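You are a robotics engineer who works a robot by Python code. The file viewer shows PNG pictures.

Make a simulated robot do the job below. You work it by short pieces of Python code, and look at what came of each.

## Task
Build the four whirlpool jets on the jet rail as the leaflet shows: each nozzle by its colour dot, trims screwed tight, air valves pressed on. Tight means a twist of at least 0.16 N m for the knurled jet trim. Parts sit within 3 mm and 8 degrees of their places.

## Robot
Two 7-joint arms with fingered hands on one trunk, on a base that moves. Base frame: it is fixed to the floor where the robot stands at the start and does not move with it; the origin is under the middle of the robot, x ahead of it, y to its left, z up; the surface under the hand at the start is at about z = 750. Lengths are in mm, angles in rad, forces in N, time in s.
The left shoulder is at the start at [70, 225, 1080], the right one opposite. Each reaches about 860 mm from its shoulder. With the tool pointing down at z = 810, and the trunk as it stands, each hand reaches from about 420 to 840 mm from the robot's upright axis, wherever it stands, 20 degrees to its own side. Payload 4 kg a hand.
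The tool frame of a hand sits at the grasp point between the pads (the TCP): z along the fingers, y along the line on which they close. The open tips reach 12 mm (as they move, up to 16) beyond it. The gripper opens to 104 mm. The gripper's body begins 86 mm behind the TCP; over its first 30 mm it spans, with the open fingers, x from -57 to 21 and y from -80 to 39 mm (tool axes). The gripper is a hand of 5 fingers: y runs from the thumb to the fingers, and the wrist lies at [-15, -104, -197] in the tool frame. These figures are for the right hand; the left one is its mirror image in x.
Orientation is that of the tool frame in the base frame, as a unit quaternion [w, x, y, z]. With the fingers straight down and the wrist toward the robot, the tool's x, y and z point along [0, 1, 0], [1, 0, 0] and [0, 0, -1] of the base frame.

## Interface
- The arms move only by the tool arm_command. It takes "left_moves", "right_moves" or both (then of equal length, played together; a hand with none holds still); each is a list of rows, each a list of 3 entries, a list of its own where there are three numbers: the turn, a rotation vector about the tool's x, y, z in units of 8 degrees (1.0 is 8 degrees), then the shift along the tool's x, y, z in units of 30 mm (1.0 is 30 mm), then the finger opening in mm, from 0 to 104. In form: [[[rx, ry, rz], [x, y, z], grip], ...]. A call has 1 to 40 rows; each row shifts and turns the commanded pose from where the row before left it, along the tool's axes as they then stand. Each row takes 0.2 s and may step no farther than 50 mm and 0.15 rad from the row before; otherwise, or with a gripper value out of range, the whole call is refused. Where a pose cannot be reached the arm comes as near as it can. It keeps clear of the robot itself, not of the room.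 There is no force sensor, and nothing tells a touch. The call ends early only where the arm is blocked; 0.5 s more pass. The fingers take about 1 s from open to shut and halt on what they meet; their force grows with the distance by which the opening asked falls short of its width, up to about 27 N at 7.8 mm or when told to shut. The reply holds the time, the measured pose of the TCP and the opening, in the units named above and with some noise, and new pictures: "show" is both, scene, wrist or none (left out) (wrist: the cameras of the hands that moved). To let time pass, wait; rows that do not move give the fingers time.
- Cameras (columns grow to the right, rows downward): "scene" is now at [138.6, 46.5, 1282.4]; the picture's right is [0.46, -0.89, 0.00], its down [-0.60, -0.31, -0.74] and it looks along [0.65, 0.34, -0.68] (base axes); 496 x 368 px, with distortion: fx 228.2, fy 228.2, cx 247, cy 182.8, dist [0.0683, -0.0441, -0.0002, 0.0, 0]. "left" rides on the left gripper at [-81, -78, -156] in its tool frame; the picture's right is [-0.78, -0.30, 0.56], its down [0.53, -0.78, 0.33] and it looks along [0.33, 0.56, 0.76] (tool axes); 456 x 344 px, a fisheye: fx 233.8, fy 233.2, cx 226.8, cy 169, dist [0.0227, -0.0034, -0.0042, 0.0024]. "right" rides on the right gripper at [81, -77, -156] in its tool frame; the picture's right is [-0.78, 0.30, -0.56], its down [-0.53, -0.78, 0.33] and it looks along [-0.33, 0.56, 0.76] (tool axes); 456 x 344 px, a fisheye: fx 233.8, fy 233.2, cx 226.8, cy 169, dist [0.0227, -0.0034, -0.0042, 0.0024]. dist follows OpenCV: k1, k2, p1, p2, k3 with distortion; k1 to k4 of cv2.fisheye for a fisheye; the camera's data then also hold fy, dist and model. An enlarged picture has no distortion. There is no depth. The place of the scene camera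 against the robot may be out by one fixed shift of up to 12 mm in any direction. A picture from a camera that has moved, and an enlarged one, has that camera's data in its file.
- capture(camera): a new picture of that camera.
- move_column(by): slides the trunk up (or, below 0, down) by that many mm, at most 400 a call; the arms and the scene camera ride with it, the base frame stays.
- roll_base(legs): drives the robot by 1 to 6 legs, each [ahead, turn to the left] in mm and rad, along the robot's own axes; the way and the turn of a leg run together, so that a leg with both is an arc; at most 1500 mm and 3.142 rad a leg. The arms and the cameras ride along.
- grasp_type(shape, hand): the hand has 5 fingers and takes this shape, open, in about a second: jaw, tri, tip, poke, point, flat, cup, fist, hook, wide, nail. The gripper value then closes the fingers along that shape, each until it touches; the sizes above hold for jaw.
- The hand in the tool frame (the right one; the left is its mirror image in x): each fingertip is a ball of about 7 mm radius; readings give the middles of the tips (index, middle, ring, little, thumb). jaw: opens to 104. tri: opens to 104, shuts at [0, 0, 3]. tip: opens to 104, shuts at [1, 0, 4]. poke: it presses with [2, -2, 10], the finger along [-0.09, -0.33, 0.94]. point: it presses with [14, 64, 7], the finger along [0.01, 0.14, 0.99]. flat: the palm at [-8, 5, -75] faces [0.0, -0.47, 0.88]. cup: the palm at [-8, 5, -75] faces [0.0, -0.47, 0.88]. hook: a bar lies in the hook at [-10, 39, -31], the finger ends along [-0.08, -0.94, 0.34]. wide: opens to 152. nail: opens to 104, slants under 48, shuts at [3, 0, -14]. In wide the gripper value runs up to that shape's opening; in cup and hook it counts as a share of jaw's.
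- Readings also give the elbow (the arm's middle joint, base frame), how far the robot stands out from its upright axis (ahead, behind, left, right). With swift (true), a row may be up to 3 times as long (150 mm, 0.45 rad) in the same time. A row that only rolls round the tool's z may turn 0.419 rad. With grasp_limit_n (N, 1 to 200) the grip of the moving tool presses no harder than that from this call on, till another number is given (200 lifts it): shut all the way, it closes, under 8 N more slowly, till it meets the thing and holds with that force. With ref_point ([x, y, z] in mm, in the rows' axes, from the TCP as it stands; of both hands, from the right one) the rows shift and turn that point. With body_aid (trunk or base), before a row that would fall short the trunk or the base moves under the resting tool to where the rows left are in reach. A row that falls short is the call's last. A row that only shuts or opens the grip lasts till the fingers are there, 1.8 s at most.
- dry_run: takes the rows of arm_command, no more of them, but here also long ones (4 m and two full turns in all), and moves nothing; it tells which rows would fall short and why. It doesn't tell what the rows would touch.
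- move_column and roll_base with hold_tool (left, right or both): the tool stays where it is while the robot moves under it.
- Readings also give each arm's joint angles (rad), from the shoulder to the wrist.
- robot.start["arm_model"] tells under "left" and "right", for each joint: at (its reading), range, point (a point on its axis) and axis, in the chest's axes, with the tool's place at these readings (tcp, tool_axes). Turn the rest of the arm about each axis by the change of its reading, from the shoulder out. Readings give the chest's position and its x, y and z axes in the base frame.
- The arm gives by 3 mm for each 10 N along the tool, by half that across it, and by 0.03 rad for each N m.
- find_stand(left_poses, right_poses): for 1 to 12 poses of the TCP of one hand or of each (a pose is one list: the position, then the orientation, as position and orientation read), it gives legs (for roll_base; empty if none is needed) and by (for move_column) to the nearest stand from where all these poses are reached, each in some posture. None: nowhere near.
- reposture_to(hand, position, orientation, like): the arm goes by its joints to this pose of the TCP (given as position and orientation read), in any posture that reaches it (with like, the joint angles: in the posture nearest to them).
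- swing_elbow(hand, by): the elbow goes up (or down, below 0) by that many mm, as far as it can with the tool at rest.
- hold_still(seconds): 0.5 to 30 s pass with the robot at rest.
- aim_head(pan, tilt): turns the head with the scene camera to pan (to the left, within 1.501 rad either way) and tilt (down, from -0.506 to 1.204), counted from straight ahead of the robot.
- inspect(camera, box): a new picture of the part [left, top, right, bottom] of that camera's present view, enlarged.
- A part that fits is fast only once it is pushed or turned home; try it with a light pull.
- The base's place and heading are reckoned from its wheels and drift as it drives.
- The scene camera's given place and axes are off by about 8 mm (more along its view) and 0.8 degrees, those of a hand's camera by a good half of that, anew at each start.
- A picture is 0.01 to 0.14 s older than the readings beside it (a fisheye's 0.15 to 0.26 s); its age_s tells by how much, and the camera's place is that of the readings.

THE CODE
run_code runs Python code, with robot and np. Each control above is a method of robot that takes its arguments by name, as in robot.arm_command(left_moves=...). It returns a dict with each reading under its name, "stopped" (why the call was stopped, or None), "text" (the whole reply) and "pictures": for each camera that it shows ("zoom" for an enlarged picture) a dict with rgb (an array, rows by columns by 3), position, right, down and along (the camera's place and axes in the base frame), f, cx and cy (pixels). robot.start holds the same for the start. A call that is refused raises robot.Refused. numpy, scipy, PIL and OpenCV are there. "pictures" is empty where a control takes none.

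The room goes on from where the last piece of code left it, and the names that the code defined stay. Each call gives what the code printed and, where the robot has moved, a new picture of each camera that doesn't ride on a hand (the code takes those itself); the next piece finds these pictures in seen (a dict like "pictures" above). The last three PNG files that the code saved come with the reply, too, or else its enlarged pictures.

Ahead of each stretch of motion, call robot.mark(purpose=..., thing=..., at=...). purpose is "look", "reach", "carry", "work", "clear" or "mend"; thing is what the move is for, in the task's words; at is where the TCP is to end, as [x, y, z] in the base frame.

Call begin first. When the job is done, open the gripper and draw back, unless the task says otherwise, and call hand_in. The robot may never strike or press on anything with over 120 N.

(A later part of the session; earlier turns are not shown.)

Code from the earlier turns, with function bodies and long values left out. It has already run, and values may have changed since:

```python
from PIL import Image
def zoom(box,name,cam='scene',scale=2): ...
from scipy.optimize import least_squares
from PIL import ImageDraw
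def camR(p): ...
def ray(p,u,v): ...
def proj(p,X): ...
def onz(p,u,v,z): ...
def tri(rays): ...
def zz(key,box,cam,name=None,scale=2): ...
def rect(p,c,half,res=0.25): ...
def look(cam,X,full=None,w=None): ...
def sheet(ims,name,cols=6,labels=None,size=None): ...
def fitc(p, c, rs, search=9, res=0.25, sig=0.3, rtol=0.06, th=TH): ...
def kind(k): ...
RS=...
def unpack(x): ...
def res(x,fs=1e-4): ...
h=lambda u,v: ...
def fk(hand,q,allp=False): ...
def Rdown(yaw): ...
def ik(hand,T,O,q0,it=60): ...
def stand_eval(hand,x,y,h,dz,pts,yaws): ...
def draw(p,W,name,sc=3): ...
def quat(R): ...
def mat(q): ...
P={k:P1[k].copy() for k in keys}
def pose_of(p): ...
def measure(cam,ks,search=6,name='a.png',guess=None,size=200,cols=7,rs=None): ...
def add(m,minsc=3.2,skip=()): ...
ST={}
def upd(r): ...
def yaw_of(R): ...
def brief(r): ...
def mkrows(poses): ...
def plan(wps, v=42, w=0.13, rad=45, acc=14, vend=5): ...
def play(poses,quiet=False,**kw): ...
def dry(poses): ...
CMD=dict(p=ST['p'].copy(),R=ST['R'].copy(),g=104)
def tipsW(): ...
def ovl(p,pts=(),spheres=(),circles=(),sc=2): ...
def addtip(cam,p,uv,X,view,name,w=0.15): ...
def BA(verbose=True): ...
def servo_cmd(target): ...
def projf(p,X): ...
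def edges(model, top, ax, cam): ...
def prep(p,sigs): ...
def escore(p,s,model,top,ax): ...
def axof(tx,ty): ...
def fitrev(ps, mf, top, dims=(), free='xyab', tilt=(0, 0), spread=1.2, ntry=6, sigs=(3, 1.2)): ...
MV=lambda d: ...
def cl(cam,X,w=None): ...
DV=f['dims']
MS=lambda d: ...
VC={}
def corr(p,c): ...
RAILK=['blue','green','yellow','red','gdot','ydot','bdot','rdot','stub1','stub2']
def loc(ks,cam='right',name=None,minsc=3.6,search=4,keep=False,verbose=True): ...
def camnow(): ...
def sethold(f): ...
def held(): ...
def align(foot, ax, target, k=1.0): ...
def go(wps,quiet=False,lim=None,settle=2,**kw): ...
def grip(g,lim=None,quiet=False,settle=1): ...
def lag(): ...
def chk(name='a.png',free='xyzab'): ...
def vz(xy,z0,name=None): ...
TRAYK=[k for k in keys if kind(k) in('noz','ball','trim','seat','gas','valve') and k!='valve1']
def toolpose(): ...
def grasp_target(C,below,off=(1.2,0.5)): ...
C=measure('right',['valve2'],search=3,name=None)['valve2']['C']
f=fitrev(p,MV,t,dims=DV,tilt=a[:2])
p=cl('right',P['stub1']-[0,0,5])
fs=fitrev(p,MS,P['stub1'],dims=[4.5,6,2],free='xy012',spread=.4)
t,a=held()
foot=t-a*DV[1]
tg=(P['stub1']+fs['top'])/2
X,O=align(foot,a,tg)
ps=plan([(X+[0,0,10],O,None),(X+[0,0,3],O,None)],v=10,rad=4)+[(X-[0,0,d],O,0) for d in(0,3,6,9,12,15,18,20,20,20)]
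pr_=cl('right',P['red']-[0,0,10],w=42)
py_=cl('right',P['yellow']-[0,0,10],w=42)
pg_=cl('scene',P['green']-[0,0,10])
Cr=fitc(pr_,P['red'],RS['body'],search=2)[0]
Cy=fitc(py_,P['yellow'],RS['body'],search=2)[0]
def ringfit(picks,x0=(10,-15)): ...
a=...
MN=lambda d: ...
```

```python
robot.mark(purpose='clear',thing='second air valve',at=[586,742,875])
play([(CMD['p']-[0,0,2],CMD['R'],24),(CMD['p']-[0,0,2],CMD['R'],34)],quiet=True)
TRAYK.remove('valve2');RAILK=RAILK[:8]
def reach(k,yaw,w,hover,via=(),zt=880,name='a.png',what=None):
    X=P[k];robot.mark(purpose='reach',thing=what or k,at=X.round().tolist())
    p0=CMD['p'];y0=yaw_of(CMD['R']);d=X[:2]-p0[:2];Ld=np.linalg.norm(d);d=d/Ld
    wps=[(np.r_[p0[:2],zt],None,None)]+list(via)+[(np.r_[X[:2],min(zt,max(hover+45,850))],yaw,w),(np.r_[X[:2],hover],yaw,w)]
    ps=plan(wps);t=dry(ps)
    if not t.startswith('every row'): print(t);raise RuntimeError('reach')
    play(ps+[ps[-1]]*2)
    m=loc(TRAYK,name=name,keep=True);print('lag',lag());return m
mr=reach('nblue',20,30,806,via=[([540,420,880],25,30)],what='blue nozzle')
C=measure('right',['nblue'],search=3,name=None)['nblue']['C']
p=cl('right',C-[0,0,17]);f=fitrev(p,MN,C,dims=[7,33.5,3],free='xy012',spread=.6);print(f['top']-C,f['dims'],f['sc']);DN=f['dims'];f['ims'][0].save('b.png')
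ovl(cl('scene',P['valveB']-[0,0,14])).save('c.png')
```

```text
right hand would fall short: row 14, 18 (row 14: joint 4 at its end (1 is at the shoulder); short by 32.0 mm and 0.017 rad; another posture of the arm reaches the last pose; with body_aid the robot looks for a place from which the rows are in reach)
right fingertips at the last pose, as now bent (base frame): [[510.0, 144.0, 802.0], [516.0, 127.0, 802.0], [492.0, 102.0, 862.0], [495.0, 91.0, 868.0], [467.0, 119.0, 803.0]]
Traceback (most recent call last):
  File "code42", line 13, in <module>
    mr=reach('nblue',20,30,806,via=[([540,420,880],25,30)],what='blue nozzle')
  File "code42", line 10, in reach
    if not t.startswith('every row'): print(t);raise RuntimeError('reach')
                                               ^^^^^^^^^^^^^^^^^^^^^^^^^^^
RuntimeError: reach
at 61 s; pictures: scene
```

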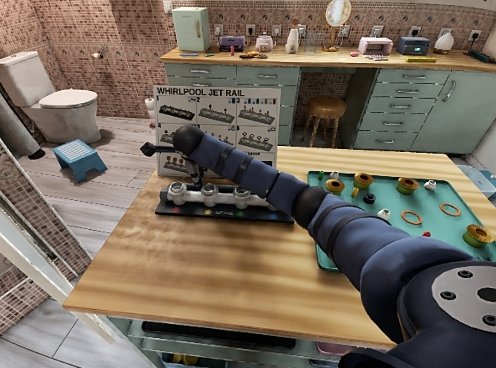

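```python
p_before=ST['p'].copy()
r=robot.move_column(by=70);upd(r);CMD['p']=CMD['p']+[0,0,70];brief(r)
def reach(k,yaw,w,hover,via=(),zt=880,name='a.png',what=None,za=None):
    X=P[k];robot.mark(purpose='reach',thing=what or k,at=X.round().tolist())
    p0=CMD['p']
    wps=([(np.r_[p0[:2],zt],None,None)] if p0[2]<zt-10 else [])+list(via)+[(np.r_[X[:2],za or max(hover+35,835)],yaw,w),(np.r_[X[:2],hover],yaw,w)]
    ps=plan(wps);t=dry(ps)
    if not t.startswith('every row'): print(t);raise RuntimeError('reach')
    play(ps+[ps[-1]]*2)
    m=loc(TRAYK,name=name,keep=True);print('lag',lag());return m
mr=reach('nblue',25,30,806,via=[([600,400,872],25,30)],what='blue nozzle')
C=measure('right',['nblue'],search=3,name=None)['nblue']['C']
p=cl('right',C-[0,0,17]);f=fitrev(p,MN,C,dims=[7,33.5,3],free='xy012',spread=.6);print(f['top']-C,f['dims'],f['sc']);DN=f['dims'];f['ims'][0].save('b.png')
ovl(cl('scene',P['valveB']-[0,0,14])).save('c.png')
```

```text
t=62.8 stop=None p=[587.7 740.7 876.5] err=[ 1.6 -1.7  0.3] rerr=[-0.14  0.13 -0.09] yaw=24.9 w=32.8 elb=[464.5, 384.6, 989.0] q=[0.958, 0.487, -0.773, 1.395, 0.354, -1.539, 1.0] chestz=1149.6
t=67.2 stop=None p=[489.8 128.1 808.6] err=[-0.  -1.3  2.6] rerr=[ 0.04 -0.16  0.07] yaw=25.1 w=29.8 elb=[267.5, -37.5, 1263.8] q=[1.026, 2.4, -2.121, 2.229, -0.354, -0.206, 1.936] chestz=1151.4
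loc right [ 0.84  0.4  -0.3 ] [0.5 0.7 0.4] {'ngreen': 0.02, 'ball1': 0.06, 'trim1': 0.11, 'nyellow': 0.02, 'seat1': 0.08, 'seat3': 0.07, 'seat4': 0.03, 'gas1': 0.1, 'gas2': 0.07, 'trim2': 0.07, 'ball2': 0.05, 'seat2': 0.01, 'ball3': 0.05, 'nred': 0.02, 'nblue': 0.09}
lag [ 1.957 -1.566  0.43 ]
[-0.033  0.003  0.   ] [ 6.99  33.052  2.767] 2.802646482874585
at 67 s; pictures: scene, a.png, b.png, c.png
```

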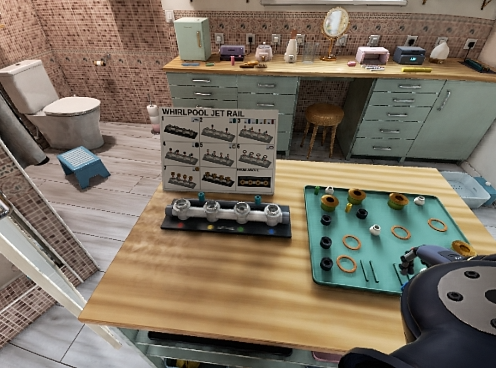

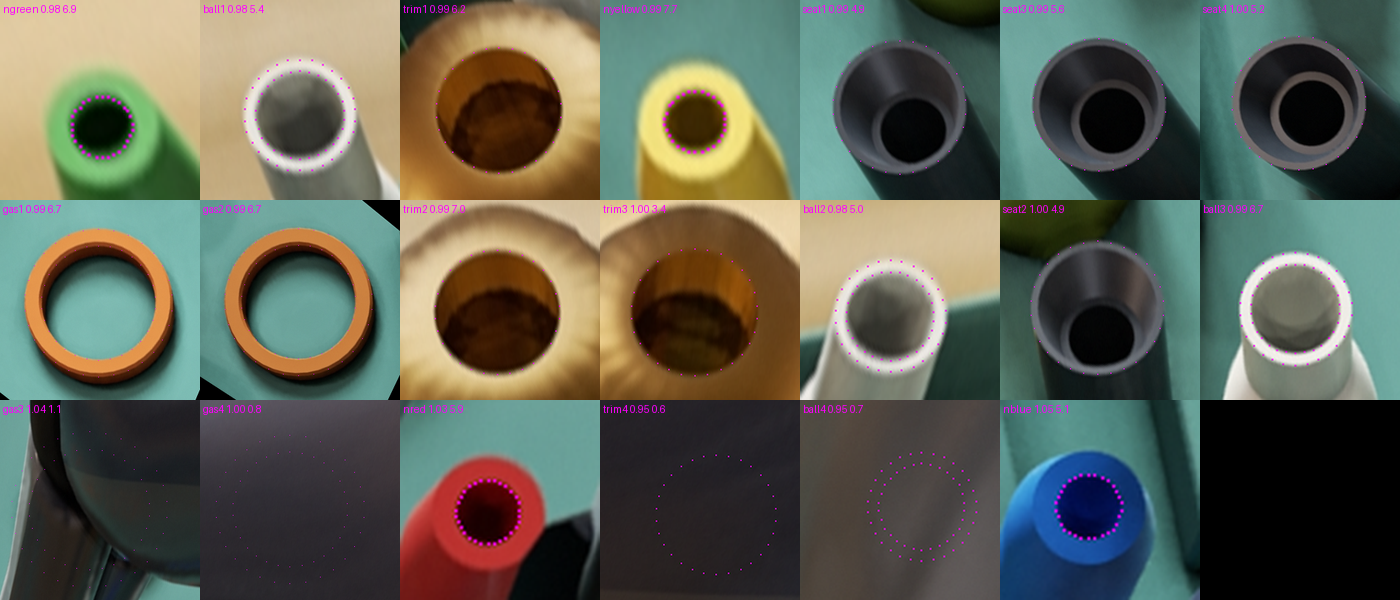

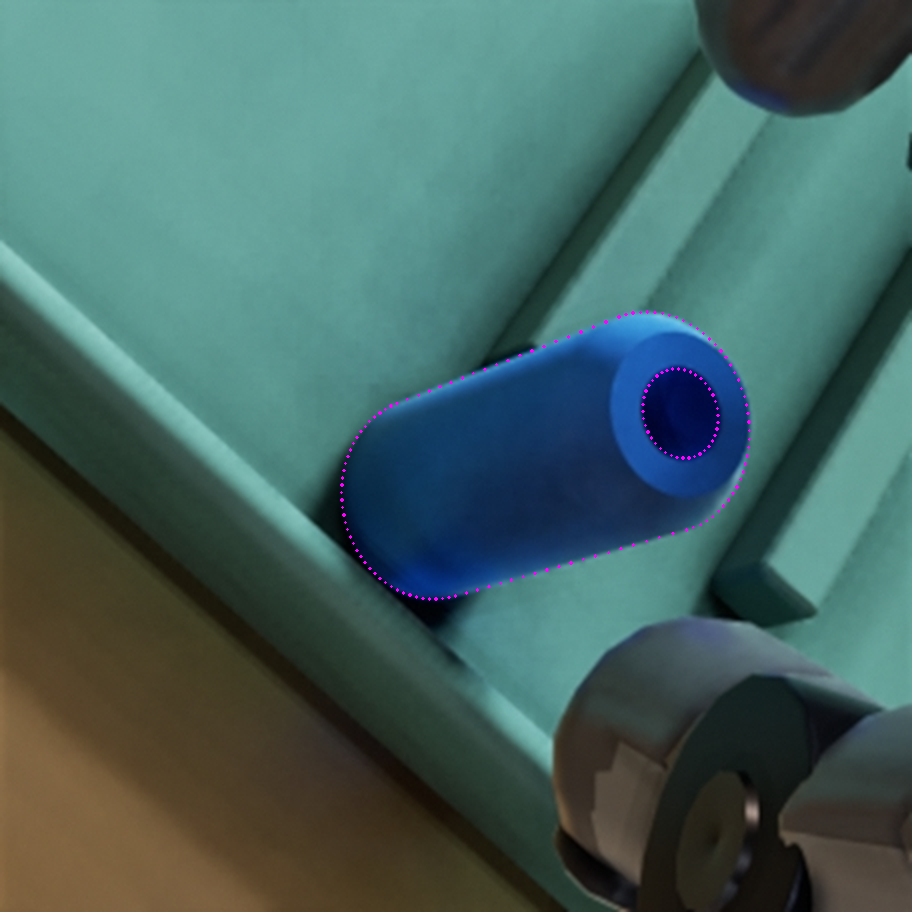

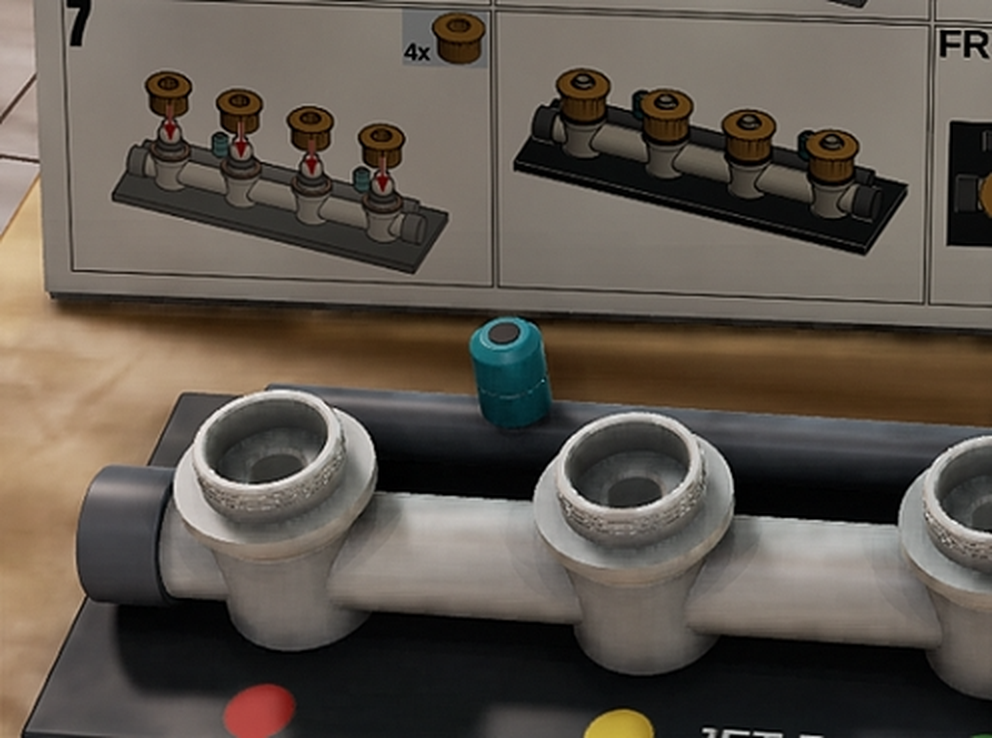

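```python
VC.clear();BA();loc(TRAYK);print(lag())
def pick(k,below,off,wclose,lim,mf,dims,zc,name='a.png',w=None):
    C=measure('right',[k],search=3,name=None)[k]['C'];X=grasp_target(C,below,off);print('corr',X-CMD['p'])
    go([(X+[0,0,min(10,(CMD['p'][2]-X[2])/2)],None,(CMD['g']+wclose)/2),(X,None,wclose)],v=14,rad=5,settle=1,quiet=True)
    grip(0,lim=lim);print(ST['tips'][[0,1,4]].tolist());TRAYK.remove(k)
    loc(TRAYK,verbose=False);p=cl('right',C-[0,0,zc],w=w);f=fitrev(p,mf,C,dims=dims);print('moved',f['top']-C,'tilt',f['tilt'],'sc',round(f['sc'],2),'lag',lag());sethold(f);f['ims'][0].save(name)
    tp,tR=toolpose();print('in tool',tR.T@(f['top']-tp));return f
f=pick('nblue',4,(0.7,0.9),22,5,MN,DN,17)
```

```text
cost 72.59189071803814 rms 0.2579463415766696 epoch [ 4.853  2.648 -0.005]
scene0 [ 3.506  7.955 14.936] [ 0.629 -0.529 -0.457] sd [1.078 0.868 0.974]
scene [ 3.361  8.592 13.918] [ 0.626 -0.534 -0.462] sd [0.792 0.805 0.958]
left [ 1.329  3.171 -0.24 ] [-0.101  0.006  0.07 ] sd [1.026 0.835 1.058]
right [-5.627 -3.261 -6.121] [-0.236  0.314  0.047] sd [0.43  0.429 0.892]
{'ball': 783.38, 'body': 824.63, 'dot': 765.15, 'gas': 758.46, 'noz': 789.35, 'seat': 775.4, 'stub': 798.98, 'trim': 790.59, 'valve': 782.55} sd z 0.86 sd xy [0.658 0.554] pitch 96.02157591424996
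view 3 [-0.057  0.088 -0.132] [-0.94   0.154 -6.566] 10
view 6 [-0.456  0.389  0.446] [0.089 0.375 0.459] 12
view 9 [1.127 0.315 0.401] [-1.635  2.295 -0.099] 7
view 21 [ 0.718 -0.312 -0.699] [0.188 1.354 1.412] 9
view 25 [-0.737 -0.395 -0.078] [0.007 0.961 1.973] 5
view 29 [ 0.874  0.048 -0.249] [0.241 0.601 0.402] 15
bad [(2, 'idx', 1.36), (2, 'mid', 1.29), (2, 'thumb', 1.15), (1, 'thumb', 1.97), (1, 'mid', 0.64), (6, 'mid', 1.3)]
loc right [ 0.89  0.05 -0.24] [0.3 0.6 0.4] {'ngreen': 0.02, 'ball1': 0.05, 'trim1': 0.07, 'nyellow': 0.02, 'seat1': 0.08, 'seat3': 0.06, 'gas1': 0.08, 'gas2': 0.06, 'trim2': 0.05, 'ball2': 0.02, 'seat2': 0.03, 'ball3': 0.04, 'nred': 0.02, 'nblue': 0.07}
[ 2.546 -1.291  0.138]
corr [ -1.03    0.558 -22.138]
t=70.3 stop=None p=[490.2 127.6 785.9] err=[ 1.4 -2.4  2. ] rerr=[ 0.04 -0.16  0.07] yaw=25.1 w=6.6 elb=[271.8, -45.4, 1241.3] q=[1.108, 2.367, -2.208, 2.192, -0.38, -0.232, 1.918] chestz=1151.4
[[9.3, 10.1, 3.7], [-8.8, 9.9, 4.1], [0.3, -10.8, 3.3]]
moved [-0.725 -1.164  0.   ] tilt [0.456 0.071] sc 1.48 lag [ 1.878 -1.852 -0.263]
in tool [ 0.445  0.685 -4.291]
at 70 s; pictures: scene, a.png
```

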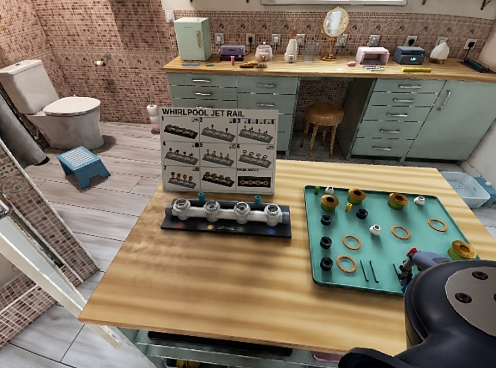

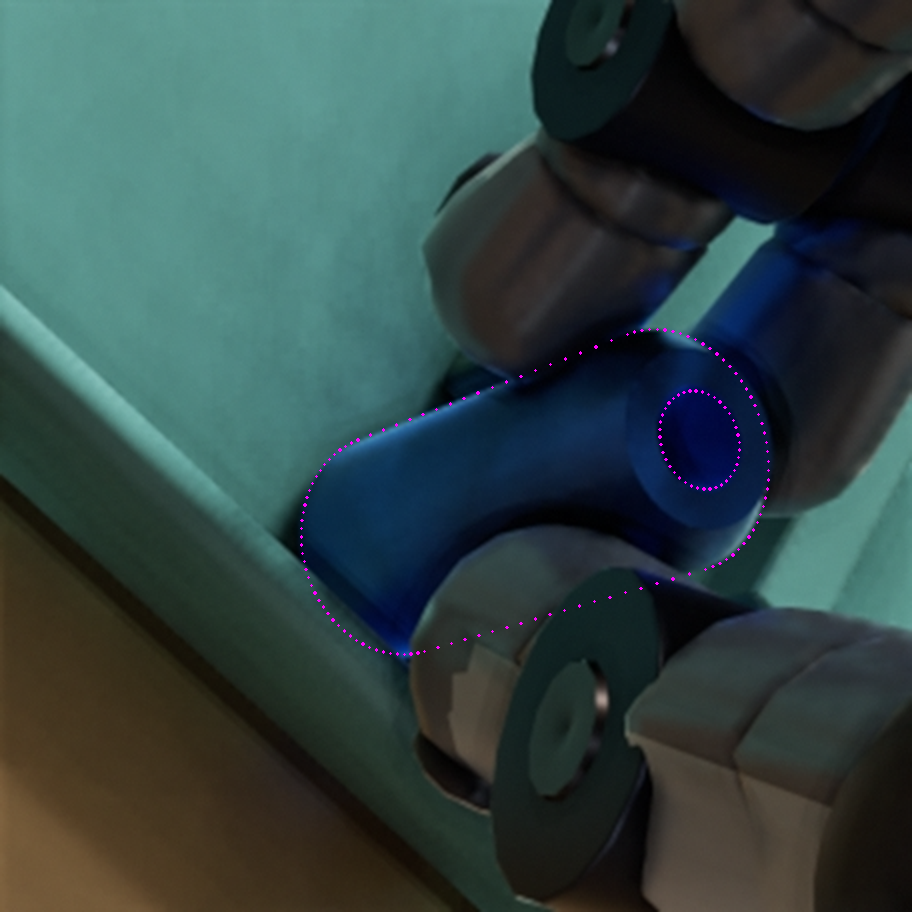

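```python
def carry(body,yaw,z,via=(),zt=885,what='',name='b.png',ks=None):
    X=P[body];robot.mark(purpose='carry',thing=what,at=np.r_[X[:2],z-20].round().tolist())
    p0=CMD['p'];tg=np.r_[X[:2]-(Rdown(yaw)@[0.6,0.8,0])[:2]+OFFR,z]
    wps=[(np.r_[p0[:2],max(p0[2]+70,zt-25)],None,None)]+list(via)+[(np.r_[tg[:2],max(zt,z+20)],yaw,None),(tg,yaw,None)]
    ps=plan(wps);t=dry(ps)
    if not t.startswith('every row'): print(t);raise RuntimeError('reach')
    play(ps+[ps[-1]]*2)
    m=loc(ks or RAILK,name=name,keep=True);print('lag',lag());return m
OFFR=np.array([0.,0.])
def fitheld(mf,dims,zc,name='a.png',w=None,scene=True,sname='c.png'):
    t,a=held();p=cl('right',t-a*zc,w=w);f=fitrev(p,mf,t,dims=dims,tilt=a[:2]);print('shift',f['top']-t,'top',f['top'],'tilt',f['tilt'],'was',np.degrees(a[:2]),'sc',round(f['sc'],2));f['ims'][0].save(name)
    if scene:
        loc(RAILK,'scene',verbose=False);q=cl('scene',t-a*zc);prep(q,());im=ovl(q);d=ImageDraw.Draw(im)
        for u,v in projf(q,edges(mf(dims),f['top'],f['ax'],q['position'])[0])[::2]: u=(u+.5)*2;v=(v+.5)*2;d.ellipse([u-.8,v-.8,u+.8,v+.8],fill=(255,0,255))
        im.crop((296,169,696,569)).resize((800,800),Image.LANCZOS).save(sname);f['ps']=[p,q]
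    return f
mr=carry('blue',50,863,via=[([570,300,875],38,None)],what='blue nozzle')
f=fitheld(MN,DN,20,w=36)
```

```text
t=74.0 stop=None p=[589.5 491.4 864.1] err=[-0.2 -1.7  1.1] rerr=[0.15 0.07 0.01] yaw=50.0 w=7.8 elb=[484.2, 227.1, 1310.1] q=[-0.611, 2.271, -0.143, 2.028, 0.408, -0.307, 1.922] chestz=1151.6
loc right [ 0.31 -1.7   0.34] [1.1 4.4 1.1] {'blue': 0.14, 'green': 0.12, 'yellow': 0.14, 'red': 0.18, 'gdot': 0.01, 'ydot': 0.02, 'bdot': 0.05, 'rdot': 0.03}
lag [ 1.618 -0.349  0.27 ]
shift [0.477 0.258 0.   ] top [590.726 492.936 869.22 ] tilt [0.837 0.091] was [0.29  0.201] sc 2.43
at 74 s; pictures: scene, b.png, a.png, c.png
```

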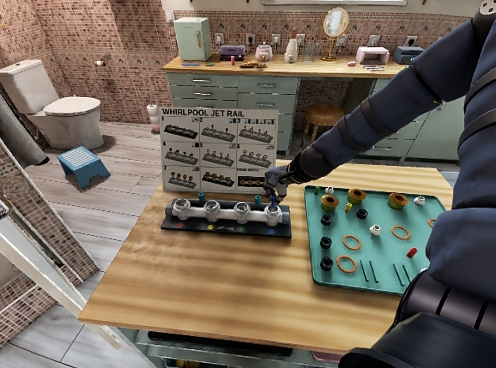

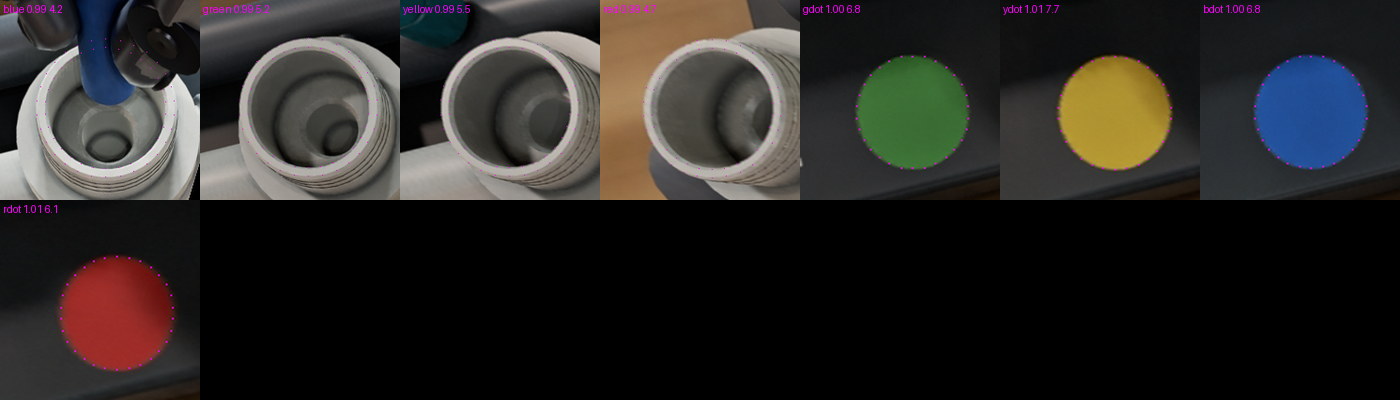

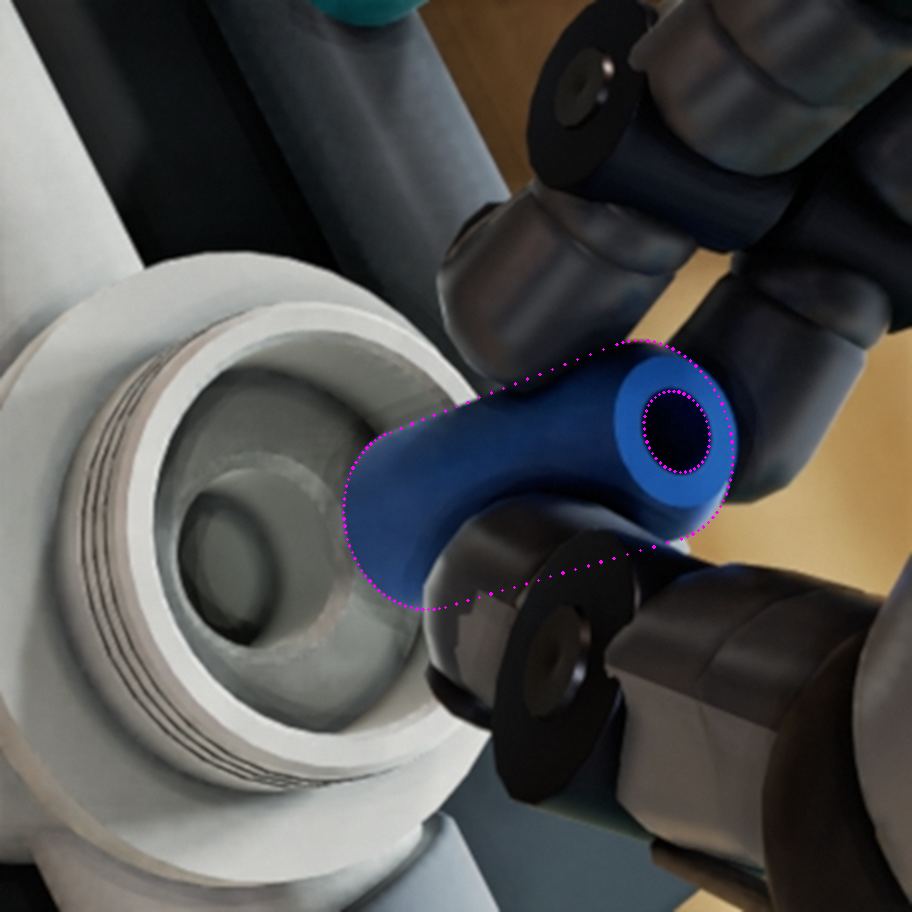

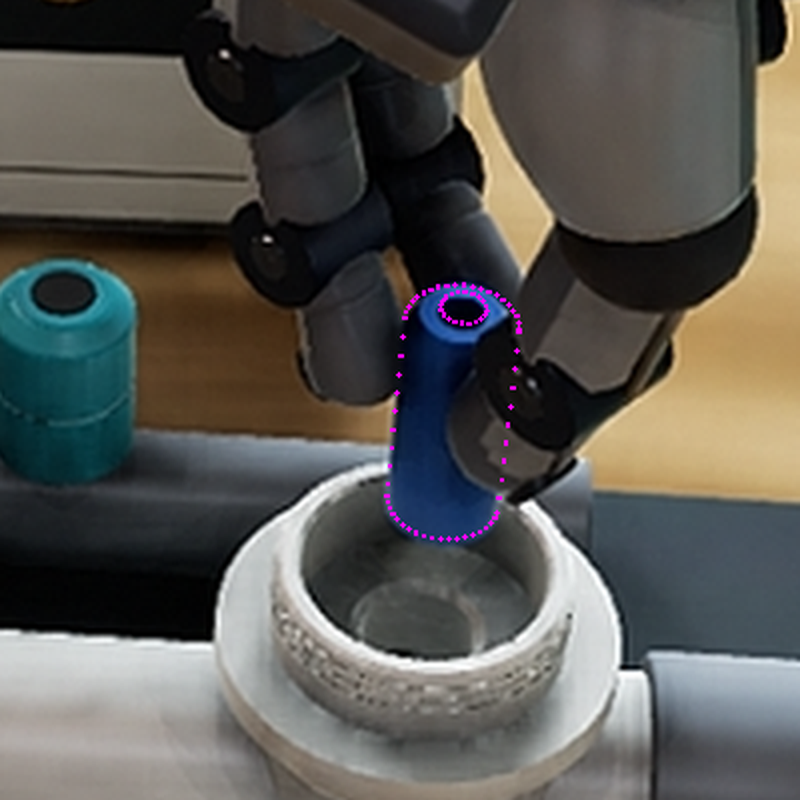

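```python
def insert(f,Lf,target,zend,v=9,k=1.0,slow=(6,3)):
    # foot of the held part (Lf below its top) goes down the target's axis to zend
    sethold(f);t,a=held();foot=t-a*Lf;X,O=align(foot,a,np.r_[target[:2],zend],k);print('move',X-CMD['p'])
    h=CMD['p'][2]-X[2]
    ps=plan([(X+[0,0,h-min(5,h/4)],O,None),(X+[0,0,min(slow[0]*2,h/2)],O,None)],v=v,rad=2,vend=4)
    n=int(np.ceil(min(slow[0]*2,h/2)/slow[1]));ps+=[(X+[0,0,min(slow[0]*2,h/2)*(1-(i+1)/n)],O,CMD['g']) for i in range(n)]
    play(ps+[ps[-1]]*2)
lag0=lag();insert(f,34,P['blue'],P['blue'][2]-17.5,slow=(4,3))
loc(RAILK);print(lag()-lag0);f=fitheld(MN,DN,14,w=36)
```

```text
move [ -0.91    1.207 -28.099]
t=76.1 stop=None p=[588.2 491.9 836.6] err=[-0.6 -2.4  1.7] rerr=[-0.01 -0.29  0.12] yaw=50.1 w=5.9 elb=[496.5, 220.3, 1282.1] q=[-0.721, 2.196, -0.054, 2.012, 0.349, -0.391, 1.908] chestz=1151.6
loc right [-0.09 -0.07  1.05] [1.  5.3 1.6] {'green': 0.04, 'yellow': 0.12, 'gdot': 0.04, 'ydot': 0.05, 'bdot': 0.06, 'rdot': 0.08}
[-2.141  0.573 -0.867]
shift [-0.163 -0.031  0.   ] top [588.321 493.84  840.947] tilt [-4.934 -0.345] was [-0.339  0.305] sc 2.13
at 76 s; pictures: scene, a.png, c.png
```

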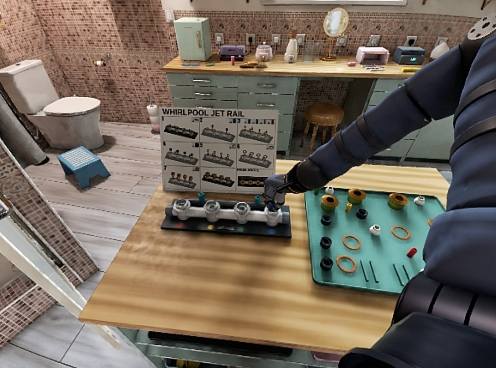

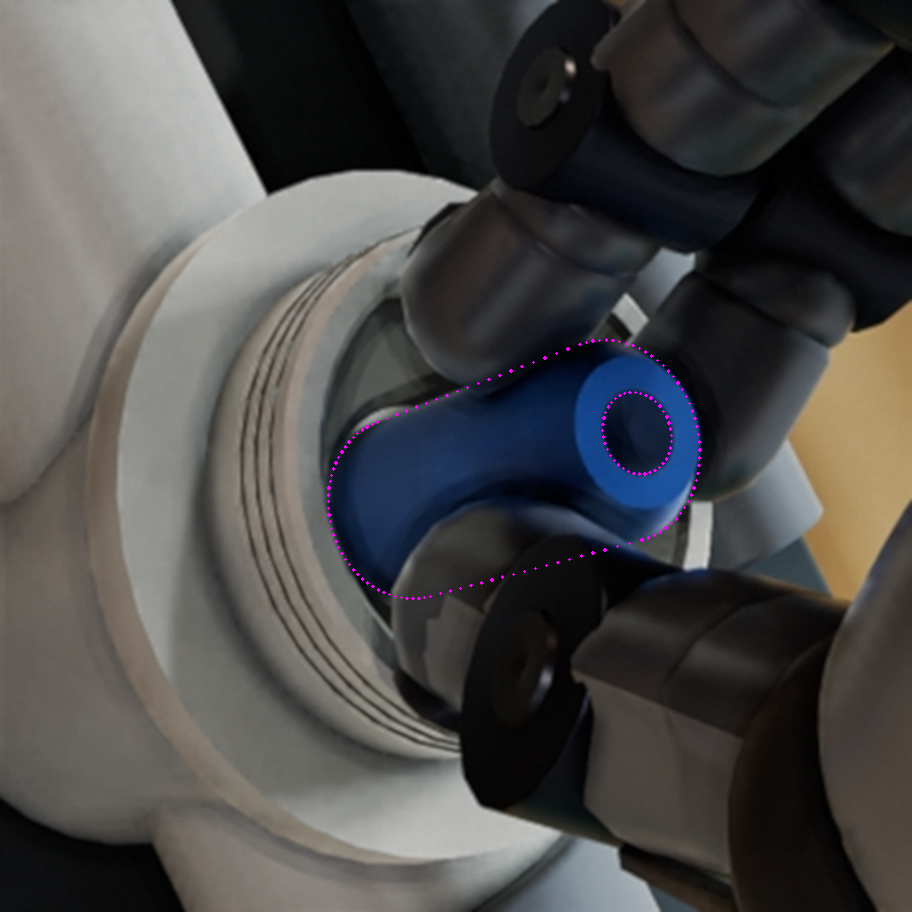

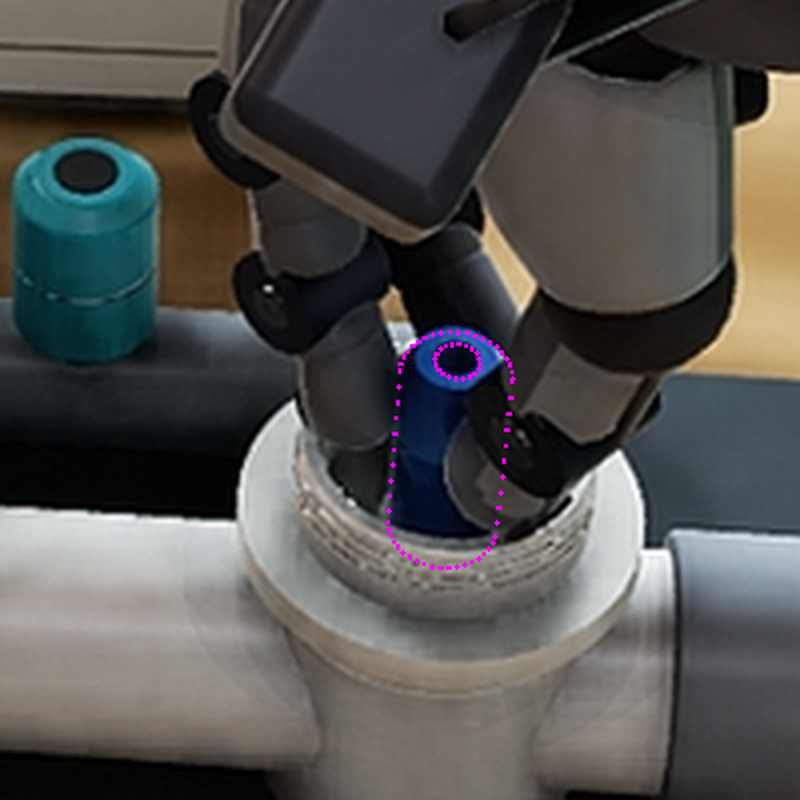

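```python
print(P['blue'])
robot.mark(purpose='clear',thing='blue nozzle',at=(CMD['p']+[0,0,40]).round().tolist())
play([(CMD['p'],CMD['R'],16),(CMD['p'],CMD['R'],22)],quiet=True)
mr=reach('ngreen',12,28,806,via=[],zt=872,what='green nozzle',za=850)
loc(RAILK,'scene');q=cl('scene',P['blue']);C,s,sc,ov=fitc(q,P['blue']+[0,0,10],RS['noz'],search=8)
def zon(q,C,xy):
    o=q['position'];d=C-o;k=((np.array(xy)-o[:2])@d[:2])/(d[:2]@d[:2]);return o+k*d
print(zon(q,C,P['blue'][:2])-P['blue'],sc);ovl(q).save('b.png')
ovl(cl('right',P['ngreen']-[0,0,10],w=70)).save('c.png')
```

```text
[589.726 494.133 824.635]
t=80.7 stop=None p=[776.6 370.1 806. ] err=[ 0.4 -1.9  0. ] rerr=[ 0.02 -0.16  0.18] yaw=12.2 w=25.9 elb=[510.9, 254.3, 1256.3] q=[-0.946, 2.239, -0.204, 1.456, 0.752, -0.195, 2.096] chestz=1152.6
loc right [ 1.01 -1.77 -0.55] [0.2 2.  0.8] {'ngreen': 0.07, 'trim1': 0.05, 'nyellow': 0.15, 'trim2': 0.1, 'seat2': 0.02}
lag [ 0.503 -1.267 -1.486]
loc scene [ 0.25 -0.03  0.04] [ 0.8 -1.2 -0.4] {'blue': 0.06, 'green': 0.13, 'yellow': 0.22, 'red': 0.06, 'gdot': 0.04, 'ydot': 0.08, 'bdot': 0.07, 'rdot': 0.09}
[-0.072  0.425 10.078] 6.8646714563155635
at 81 s; pictures: scene, a.png, b.png, c.png
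```

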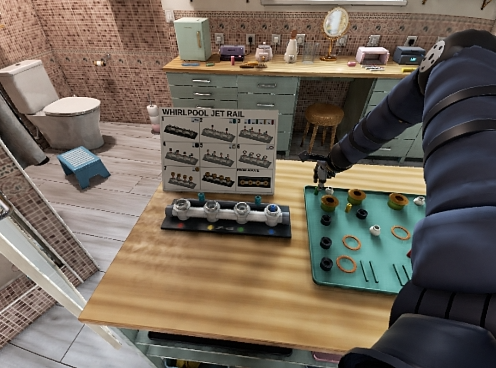

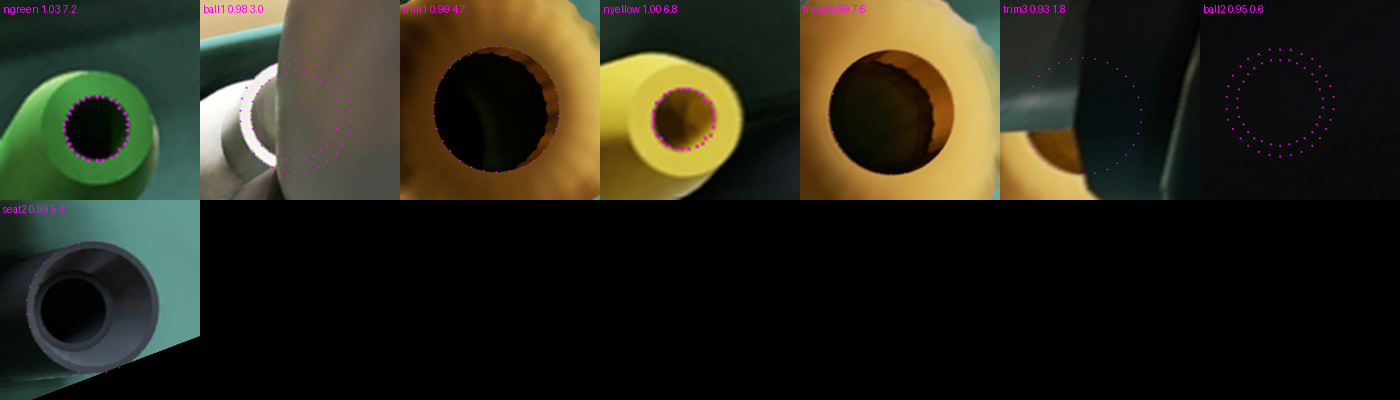

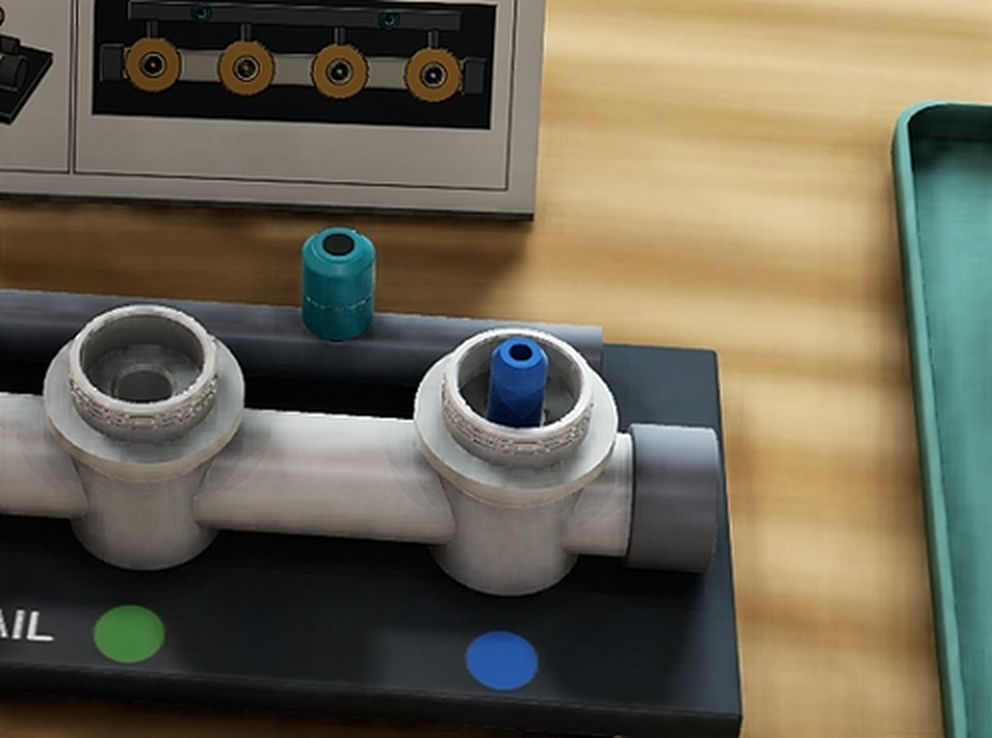

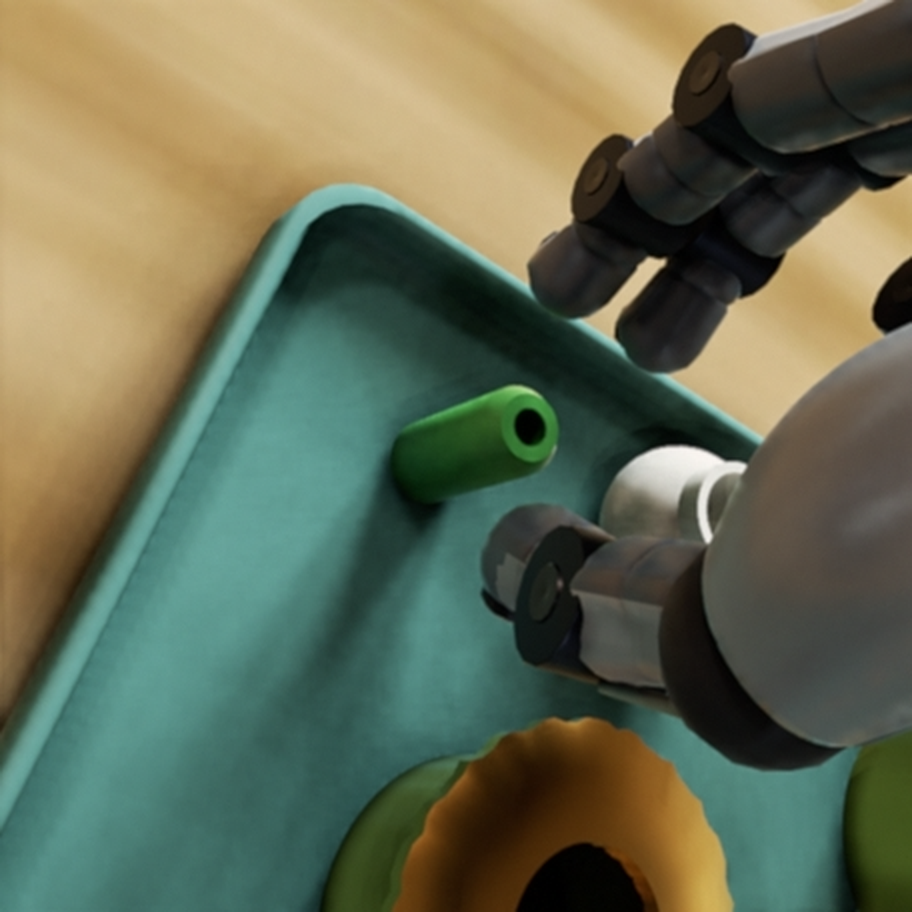

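```python
f=pick('ngreen',4,(0.6,0.8),22,5,MN,DN,17,name='tmp.jpg')
assert f['sc']>1.2 and np.abs(f['tilt']).max()<5
OFFR=np.array([-0.3,0.8])
mr=carry('green',55,863,via=[([670,470,882],35,None)],what='green nozzle')
f=fitheld(MN,DN,20,w=36)
```

```text
corr [ -0.032   0.835 -21.11 ]
t=83.3 stop=None p=[775.1 370.4 783.7] err=[-1.1 -2.5 -1.2] rerr=[ 0.11 -0.23  0.18] yaw=12.2 w=7.1 elb=[519.8, 245.7, 1233.4] q=[-1.028, 2.197, -0.12, 1.417, 0.719, -0.218, 2.091] chestz=1152.6
[[8.9, 10.0, 3.7], [-8.2, 8.3, 4.3], [0.8, -13.0, 3.3]]
moved [-0.628  0.532  0.   ] tilt [0.731 0.466] sc 2.12 lag [ 1.456 -2.063 -1.358]
in tool [ 1.788 -0.23  -4.239]
t=86.5 stop=None p=[565.4 585.5 865.7] err=[-0.8 -1.7  2.7] rerr=[ 0.03  0.11 -0.38] yaw=54.6 w=5.5 elb=[498.2, 289.6, 1296.5] q=[-0.846, 2.381, 0.192, 1.918, 0.714, -0.365, 1.7] chestz=1151.1
loc right [ 0.25 -0.44 -0.35] [-0.7  1.3  0. ] {'blue': 0.06, 'yellow': 0.24, 'red': 0.14, 'gdot': 0.02, 'ydot': 0.11, 'bdot': 0.05, 'rdot': 0.05}
lag [ 0.886 -0.213  0.224]
shift [-0.016 -0.205  0.   ] top [564.38  585.563 868.982] tilt [1.253 0.536] was [0.247 0.866] sc 2.38
at 87 s; pictures: scene, b.png, a.png, c.png
```

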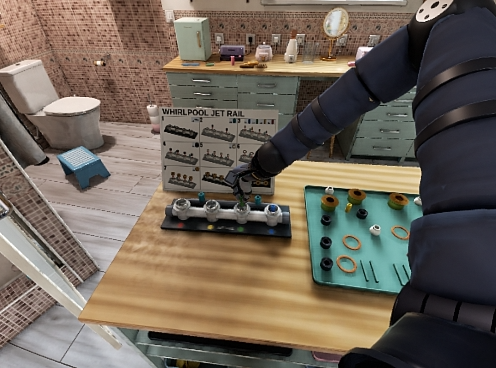

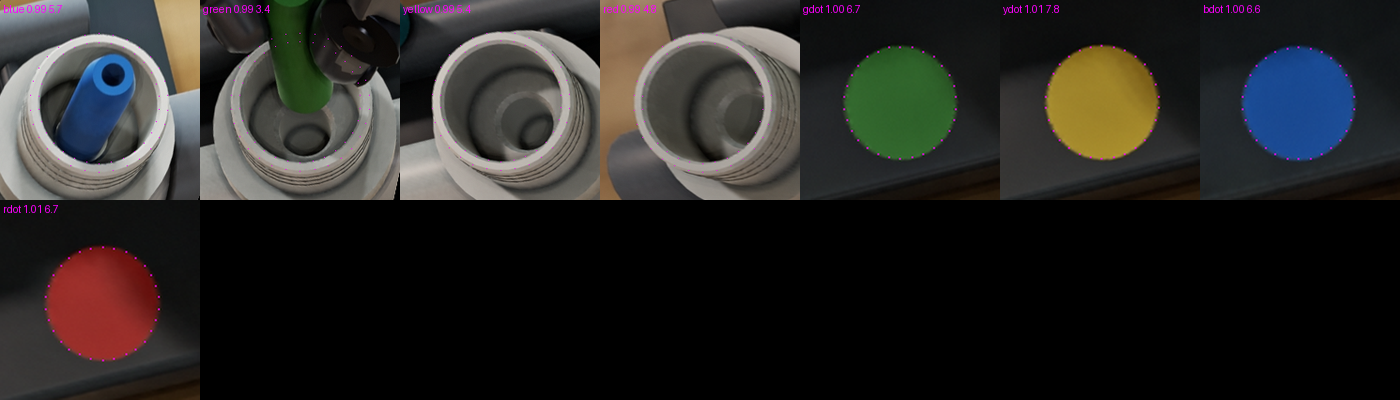

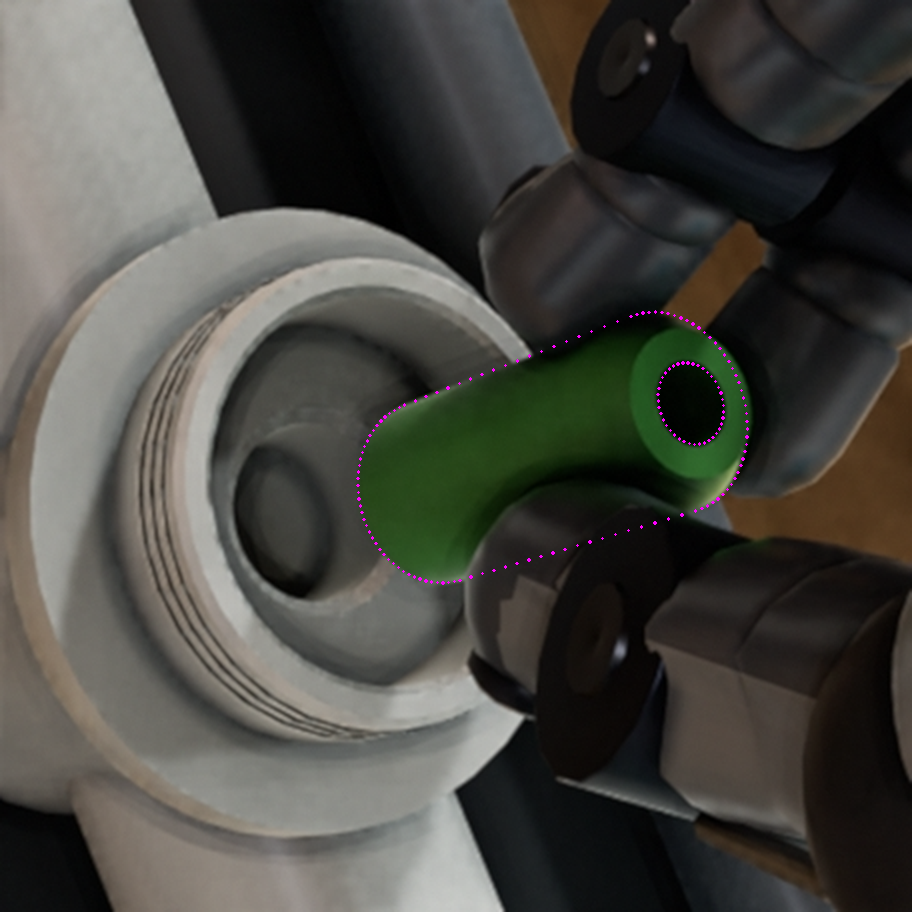

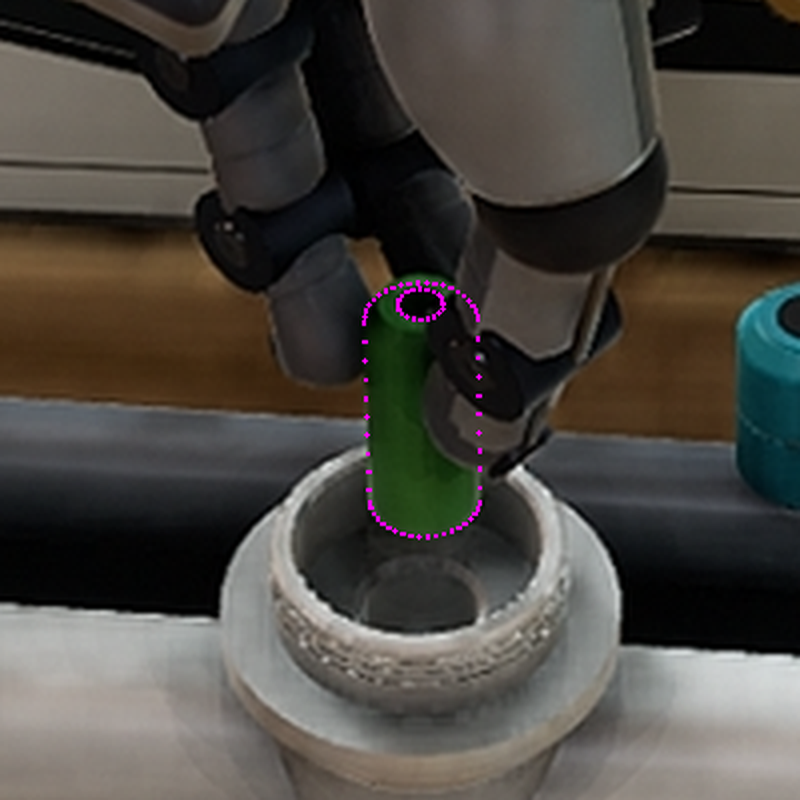

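```python
def noz_in(f,body,what):
    lag0=lag();insert(f,34,P[body],P[body][2]-17.5,slow=(4,3))
    loc(RAILK,verbose=False);t,a=held();p=cl('right',t-a*12,w=36);C,s,sc,_=fitc(p,t,RS['noz'],search=4)
    print('dlag',lag()-lag0,'top shift',C-t,'top rel',C-P[body],sc);ovl(p).save('b.png')
    assert np.linalg.norm(C-t)<1.5 and (lag()-lag0)[2]<1.5,'check'
    robot.mark(purpose='clear',thing=what,at=(CMD['p']+[0,0,40]).round().tolist())
    play([(CMD['p'],CMD['R'],16),(CMD['p'],CMD['R'],22)],quiet=True)
def seen_top(body,h,kd,name='c.png',search=8):
    loc(RAILK,'scene',verbose=False);q=cl('scene',P[body]+[0,0,h/2]);C,s,sc,ov=fitc(q,P[body]+[0,0,h],RS[kd],search=search)
    print(body,kd,'top rel',zon(q,C,P[body][:2])-P[body],round(sc,1),round(s,2));ovl(q).save(name)
noz_in(f,'green','green nozzle')
mr=reach('nyellow',30,27,808,via=[([660,400,868],40,27)],zt=875,what='yellow nozzle',za=845)
seen_top('green',10,'noz')
ovl(cl('right',P['nyellow']-[0,0,10],w=70)).save('a.png')
```

```text
move [  2.214   1.91  -27.79 ]
t=88.2 stop=None p=[568.7 588.3 837. ] err=[ 0.3 -0.8  1.8] rerr=[-0.01 -0.12  0.2 ] yaw=55.2 w=5.5 elb=[509.0, 284.7, 1262.4] q=[-0.976, 2.318, 0.293, 1.89, 0.59, -0.433, 1.728] chestz=1151.1
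dlag [-0.615  0.38  -0.951] top shift [-0.002 -0.019  0.   ] top rel [-0.208  0.974 15.925] 3.8488694294059536
t=93.3 stop=None p=[722.7 261.8 809.2] err=[ 0.2 -2.5  1.2] rerr=[-0.26  0.02  0.16] yaw=30.2 w=24.0 elb=[470.0, 100.6, 1245.8] q=[-0.141, 1.922, -0.824, 1.625, 0.641, -0.045, 1.496] chestz=1150.9
loc right [-0.25 -0.31 -0.39] [-0.4  0.3 -0.8] {'ball1': 0.05, 'trim1': 0.04, 'nyellow': 0.04, 'seat1': 0.07, 'seat3': 0.04, 'gas1': 0.08, 'gas2': 0.06, 'trim3': 0.05, 'ball3': 0.03}
lag [ 1.675 -1.245  0.107]
green noz top rel [ 0.043 -0.113 10.094] 6.6 1.04
at 93 s; pictures: scene, b.png, c.png, a.png
```

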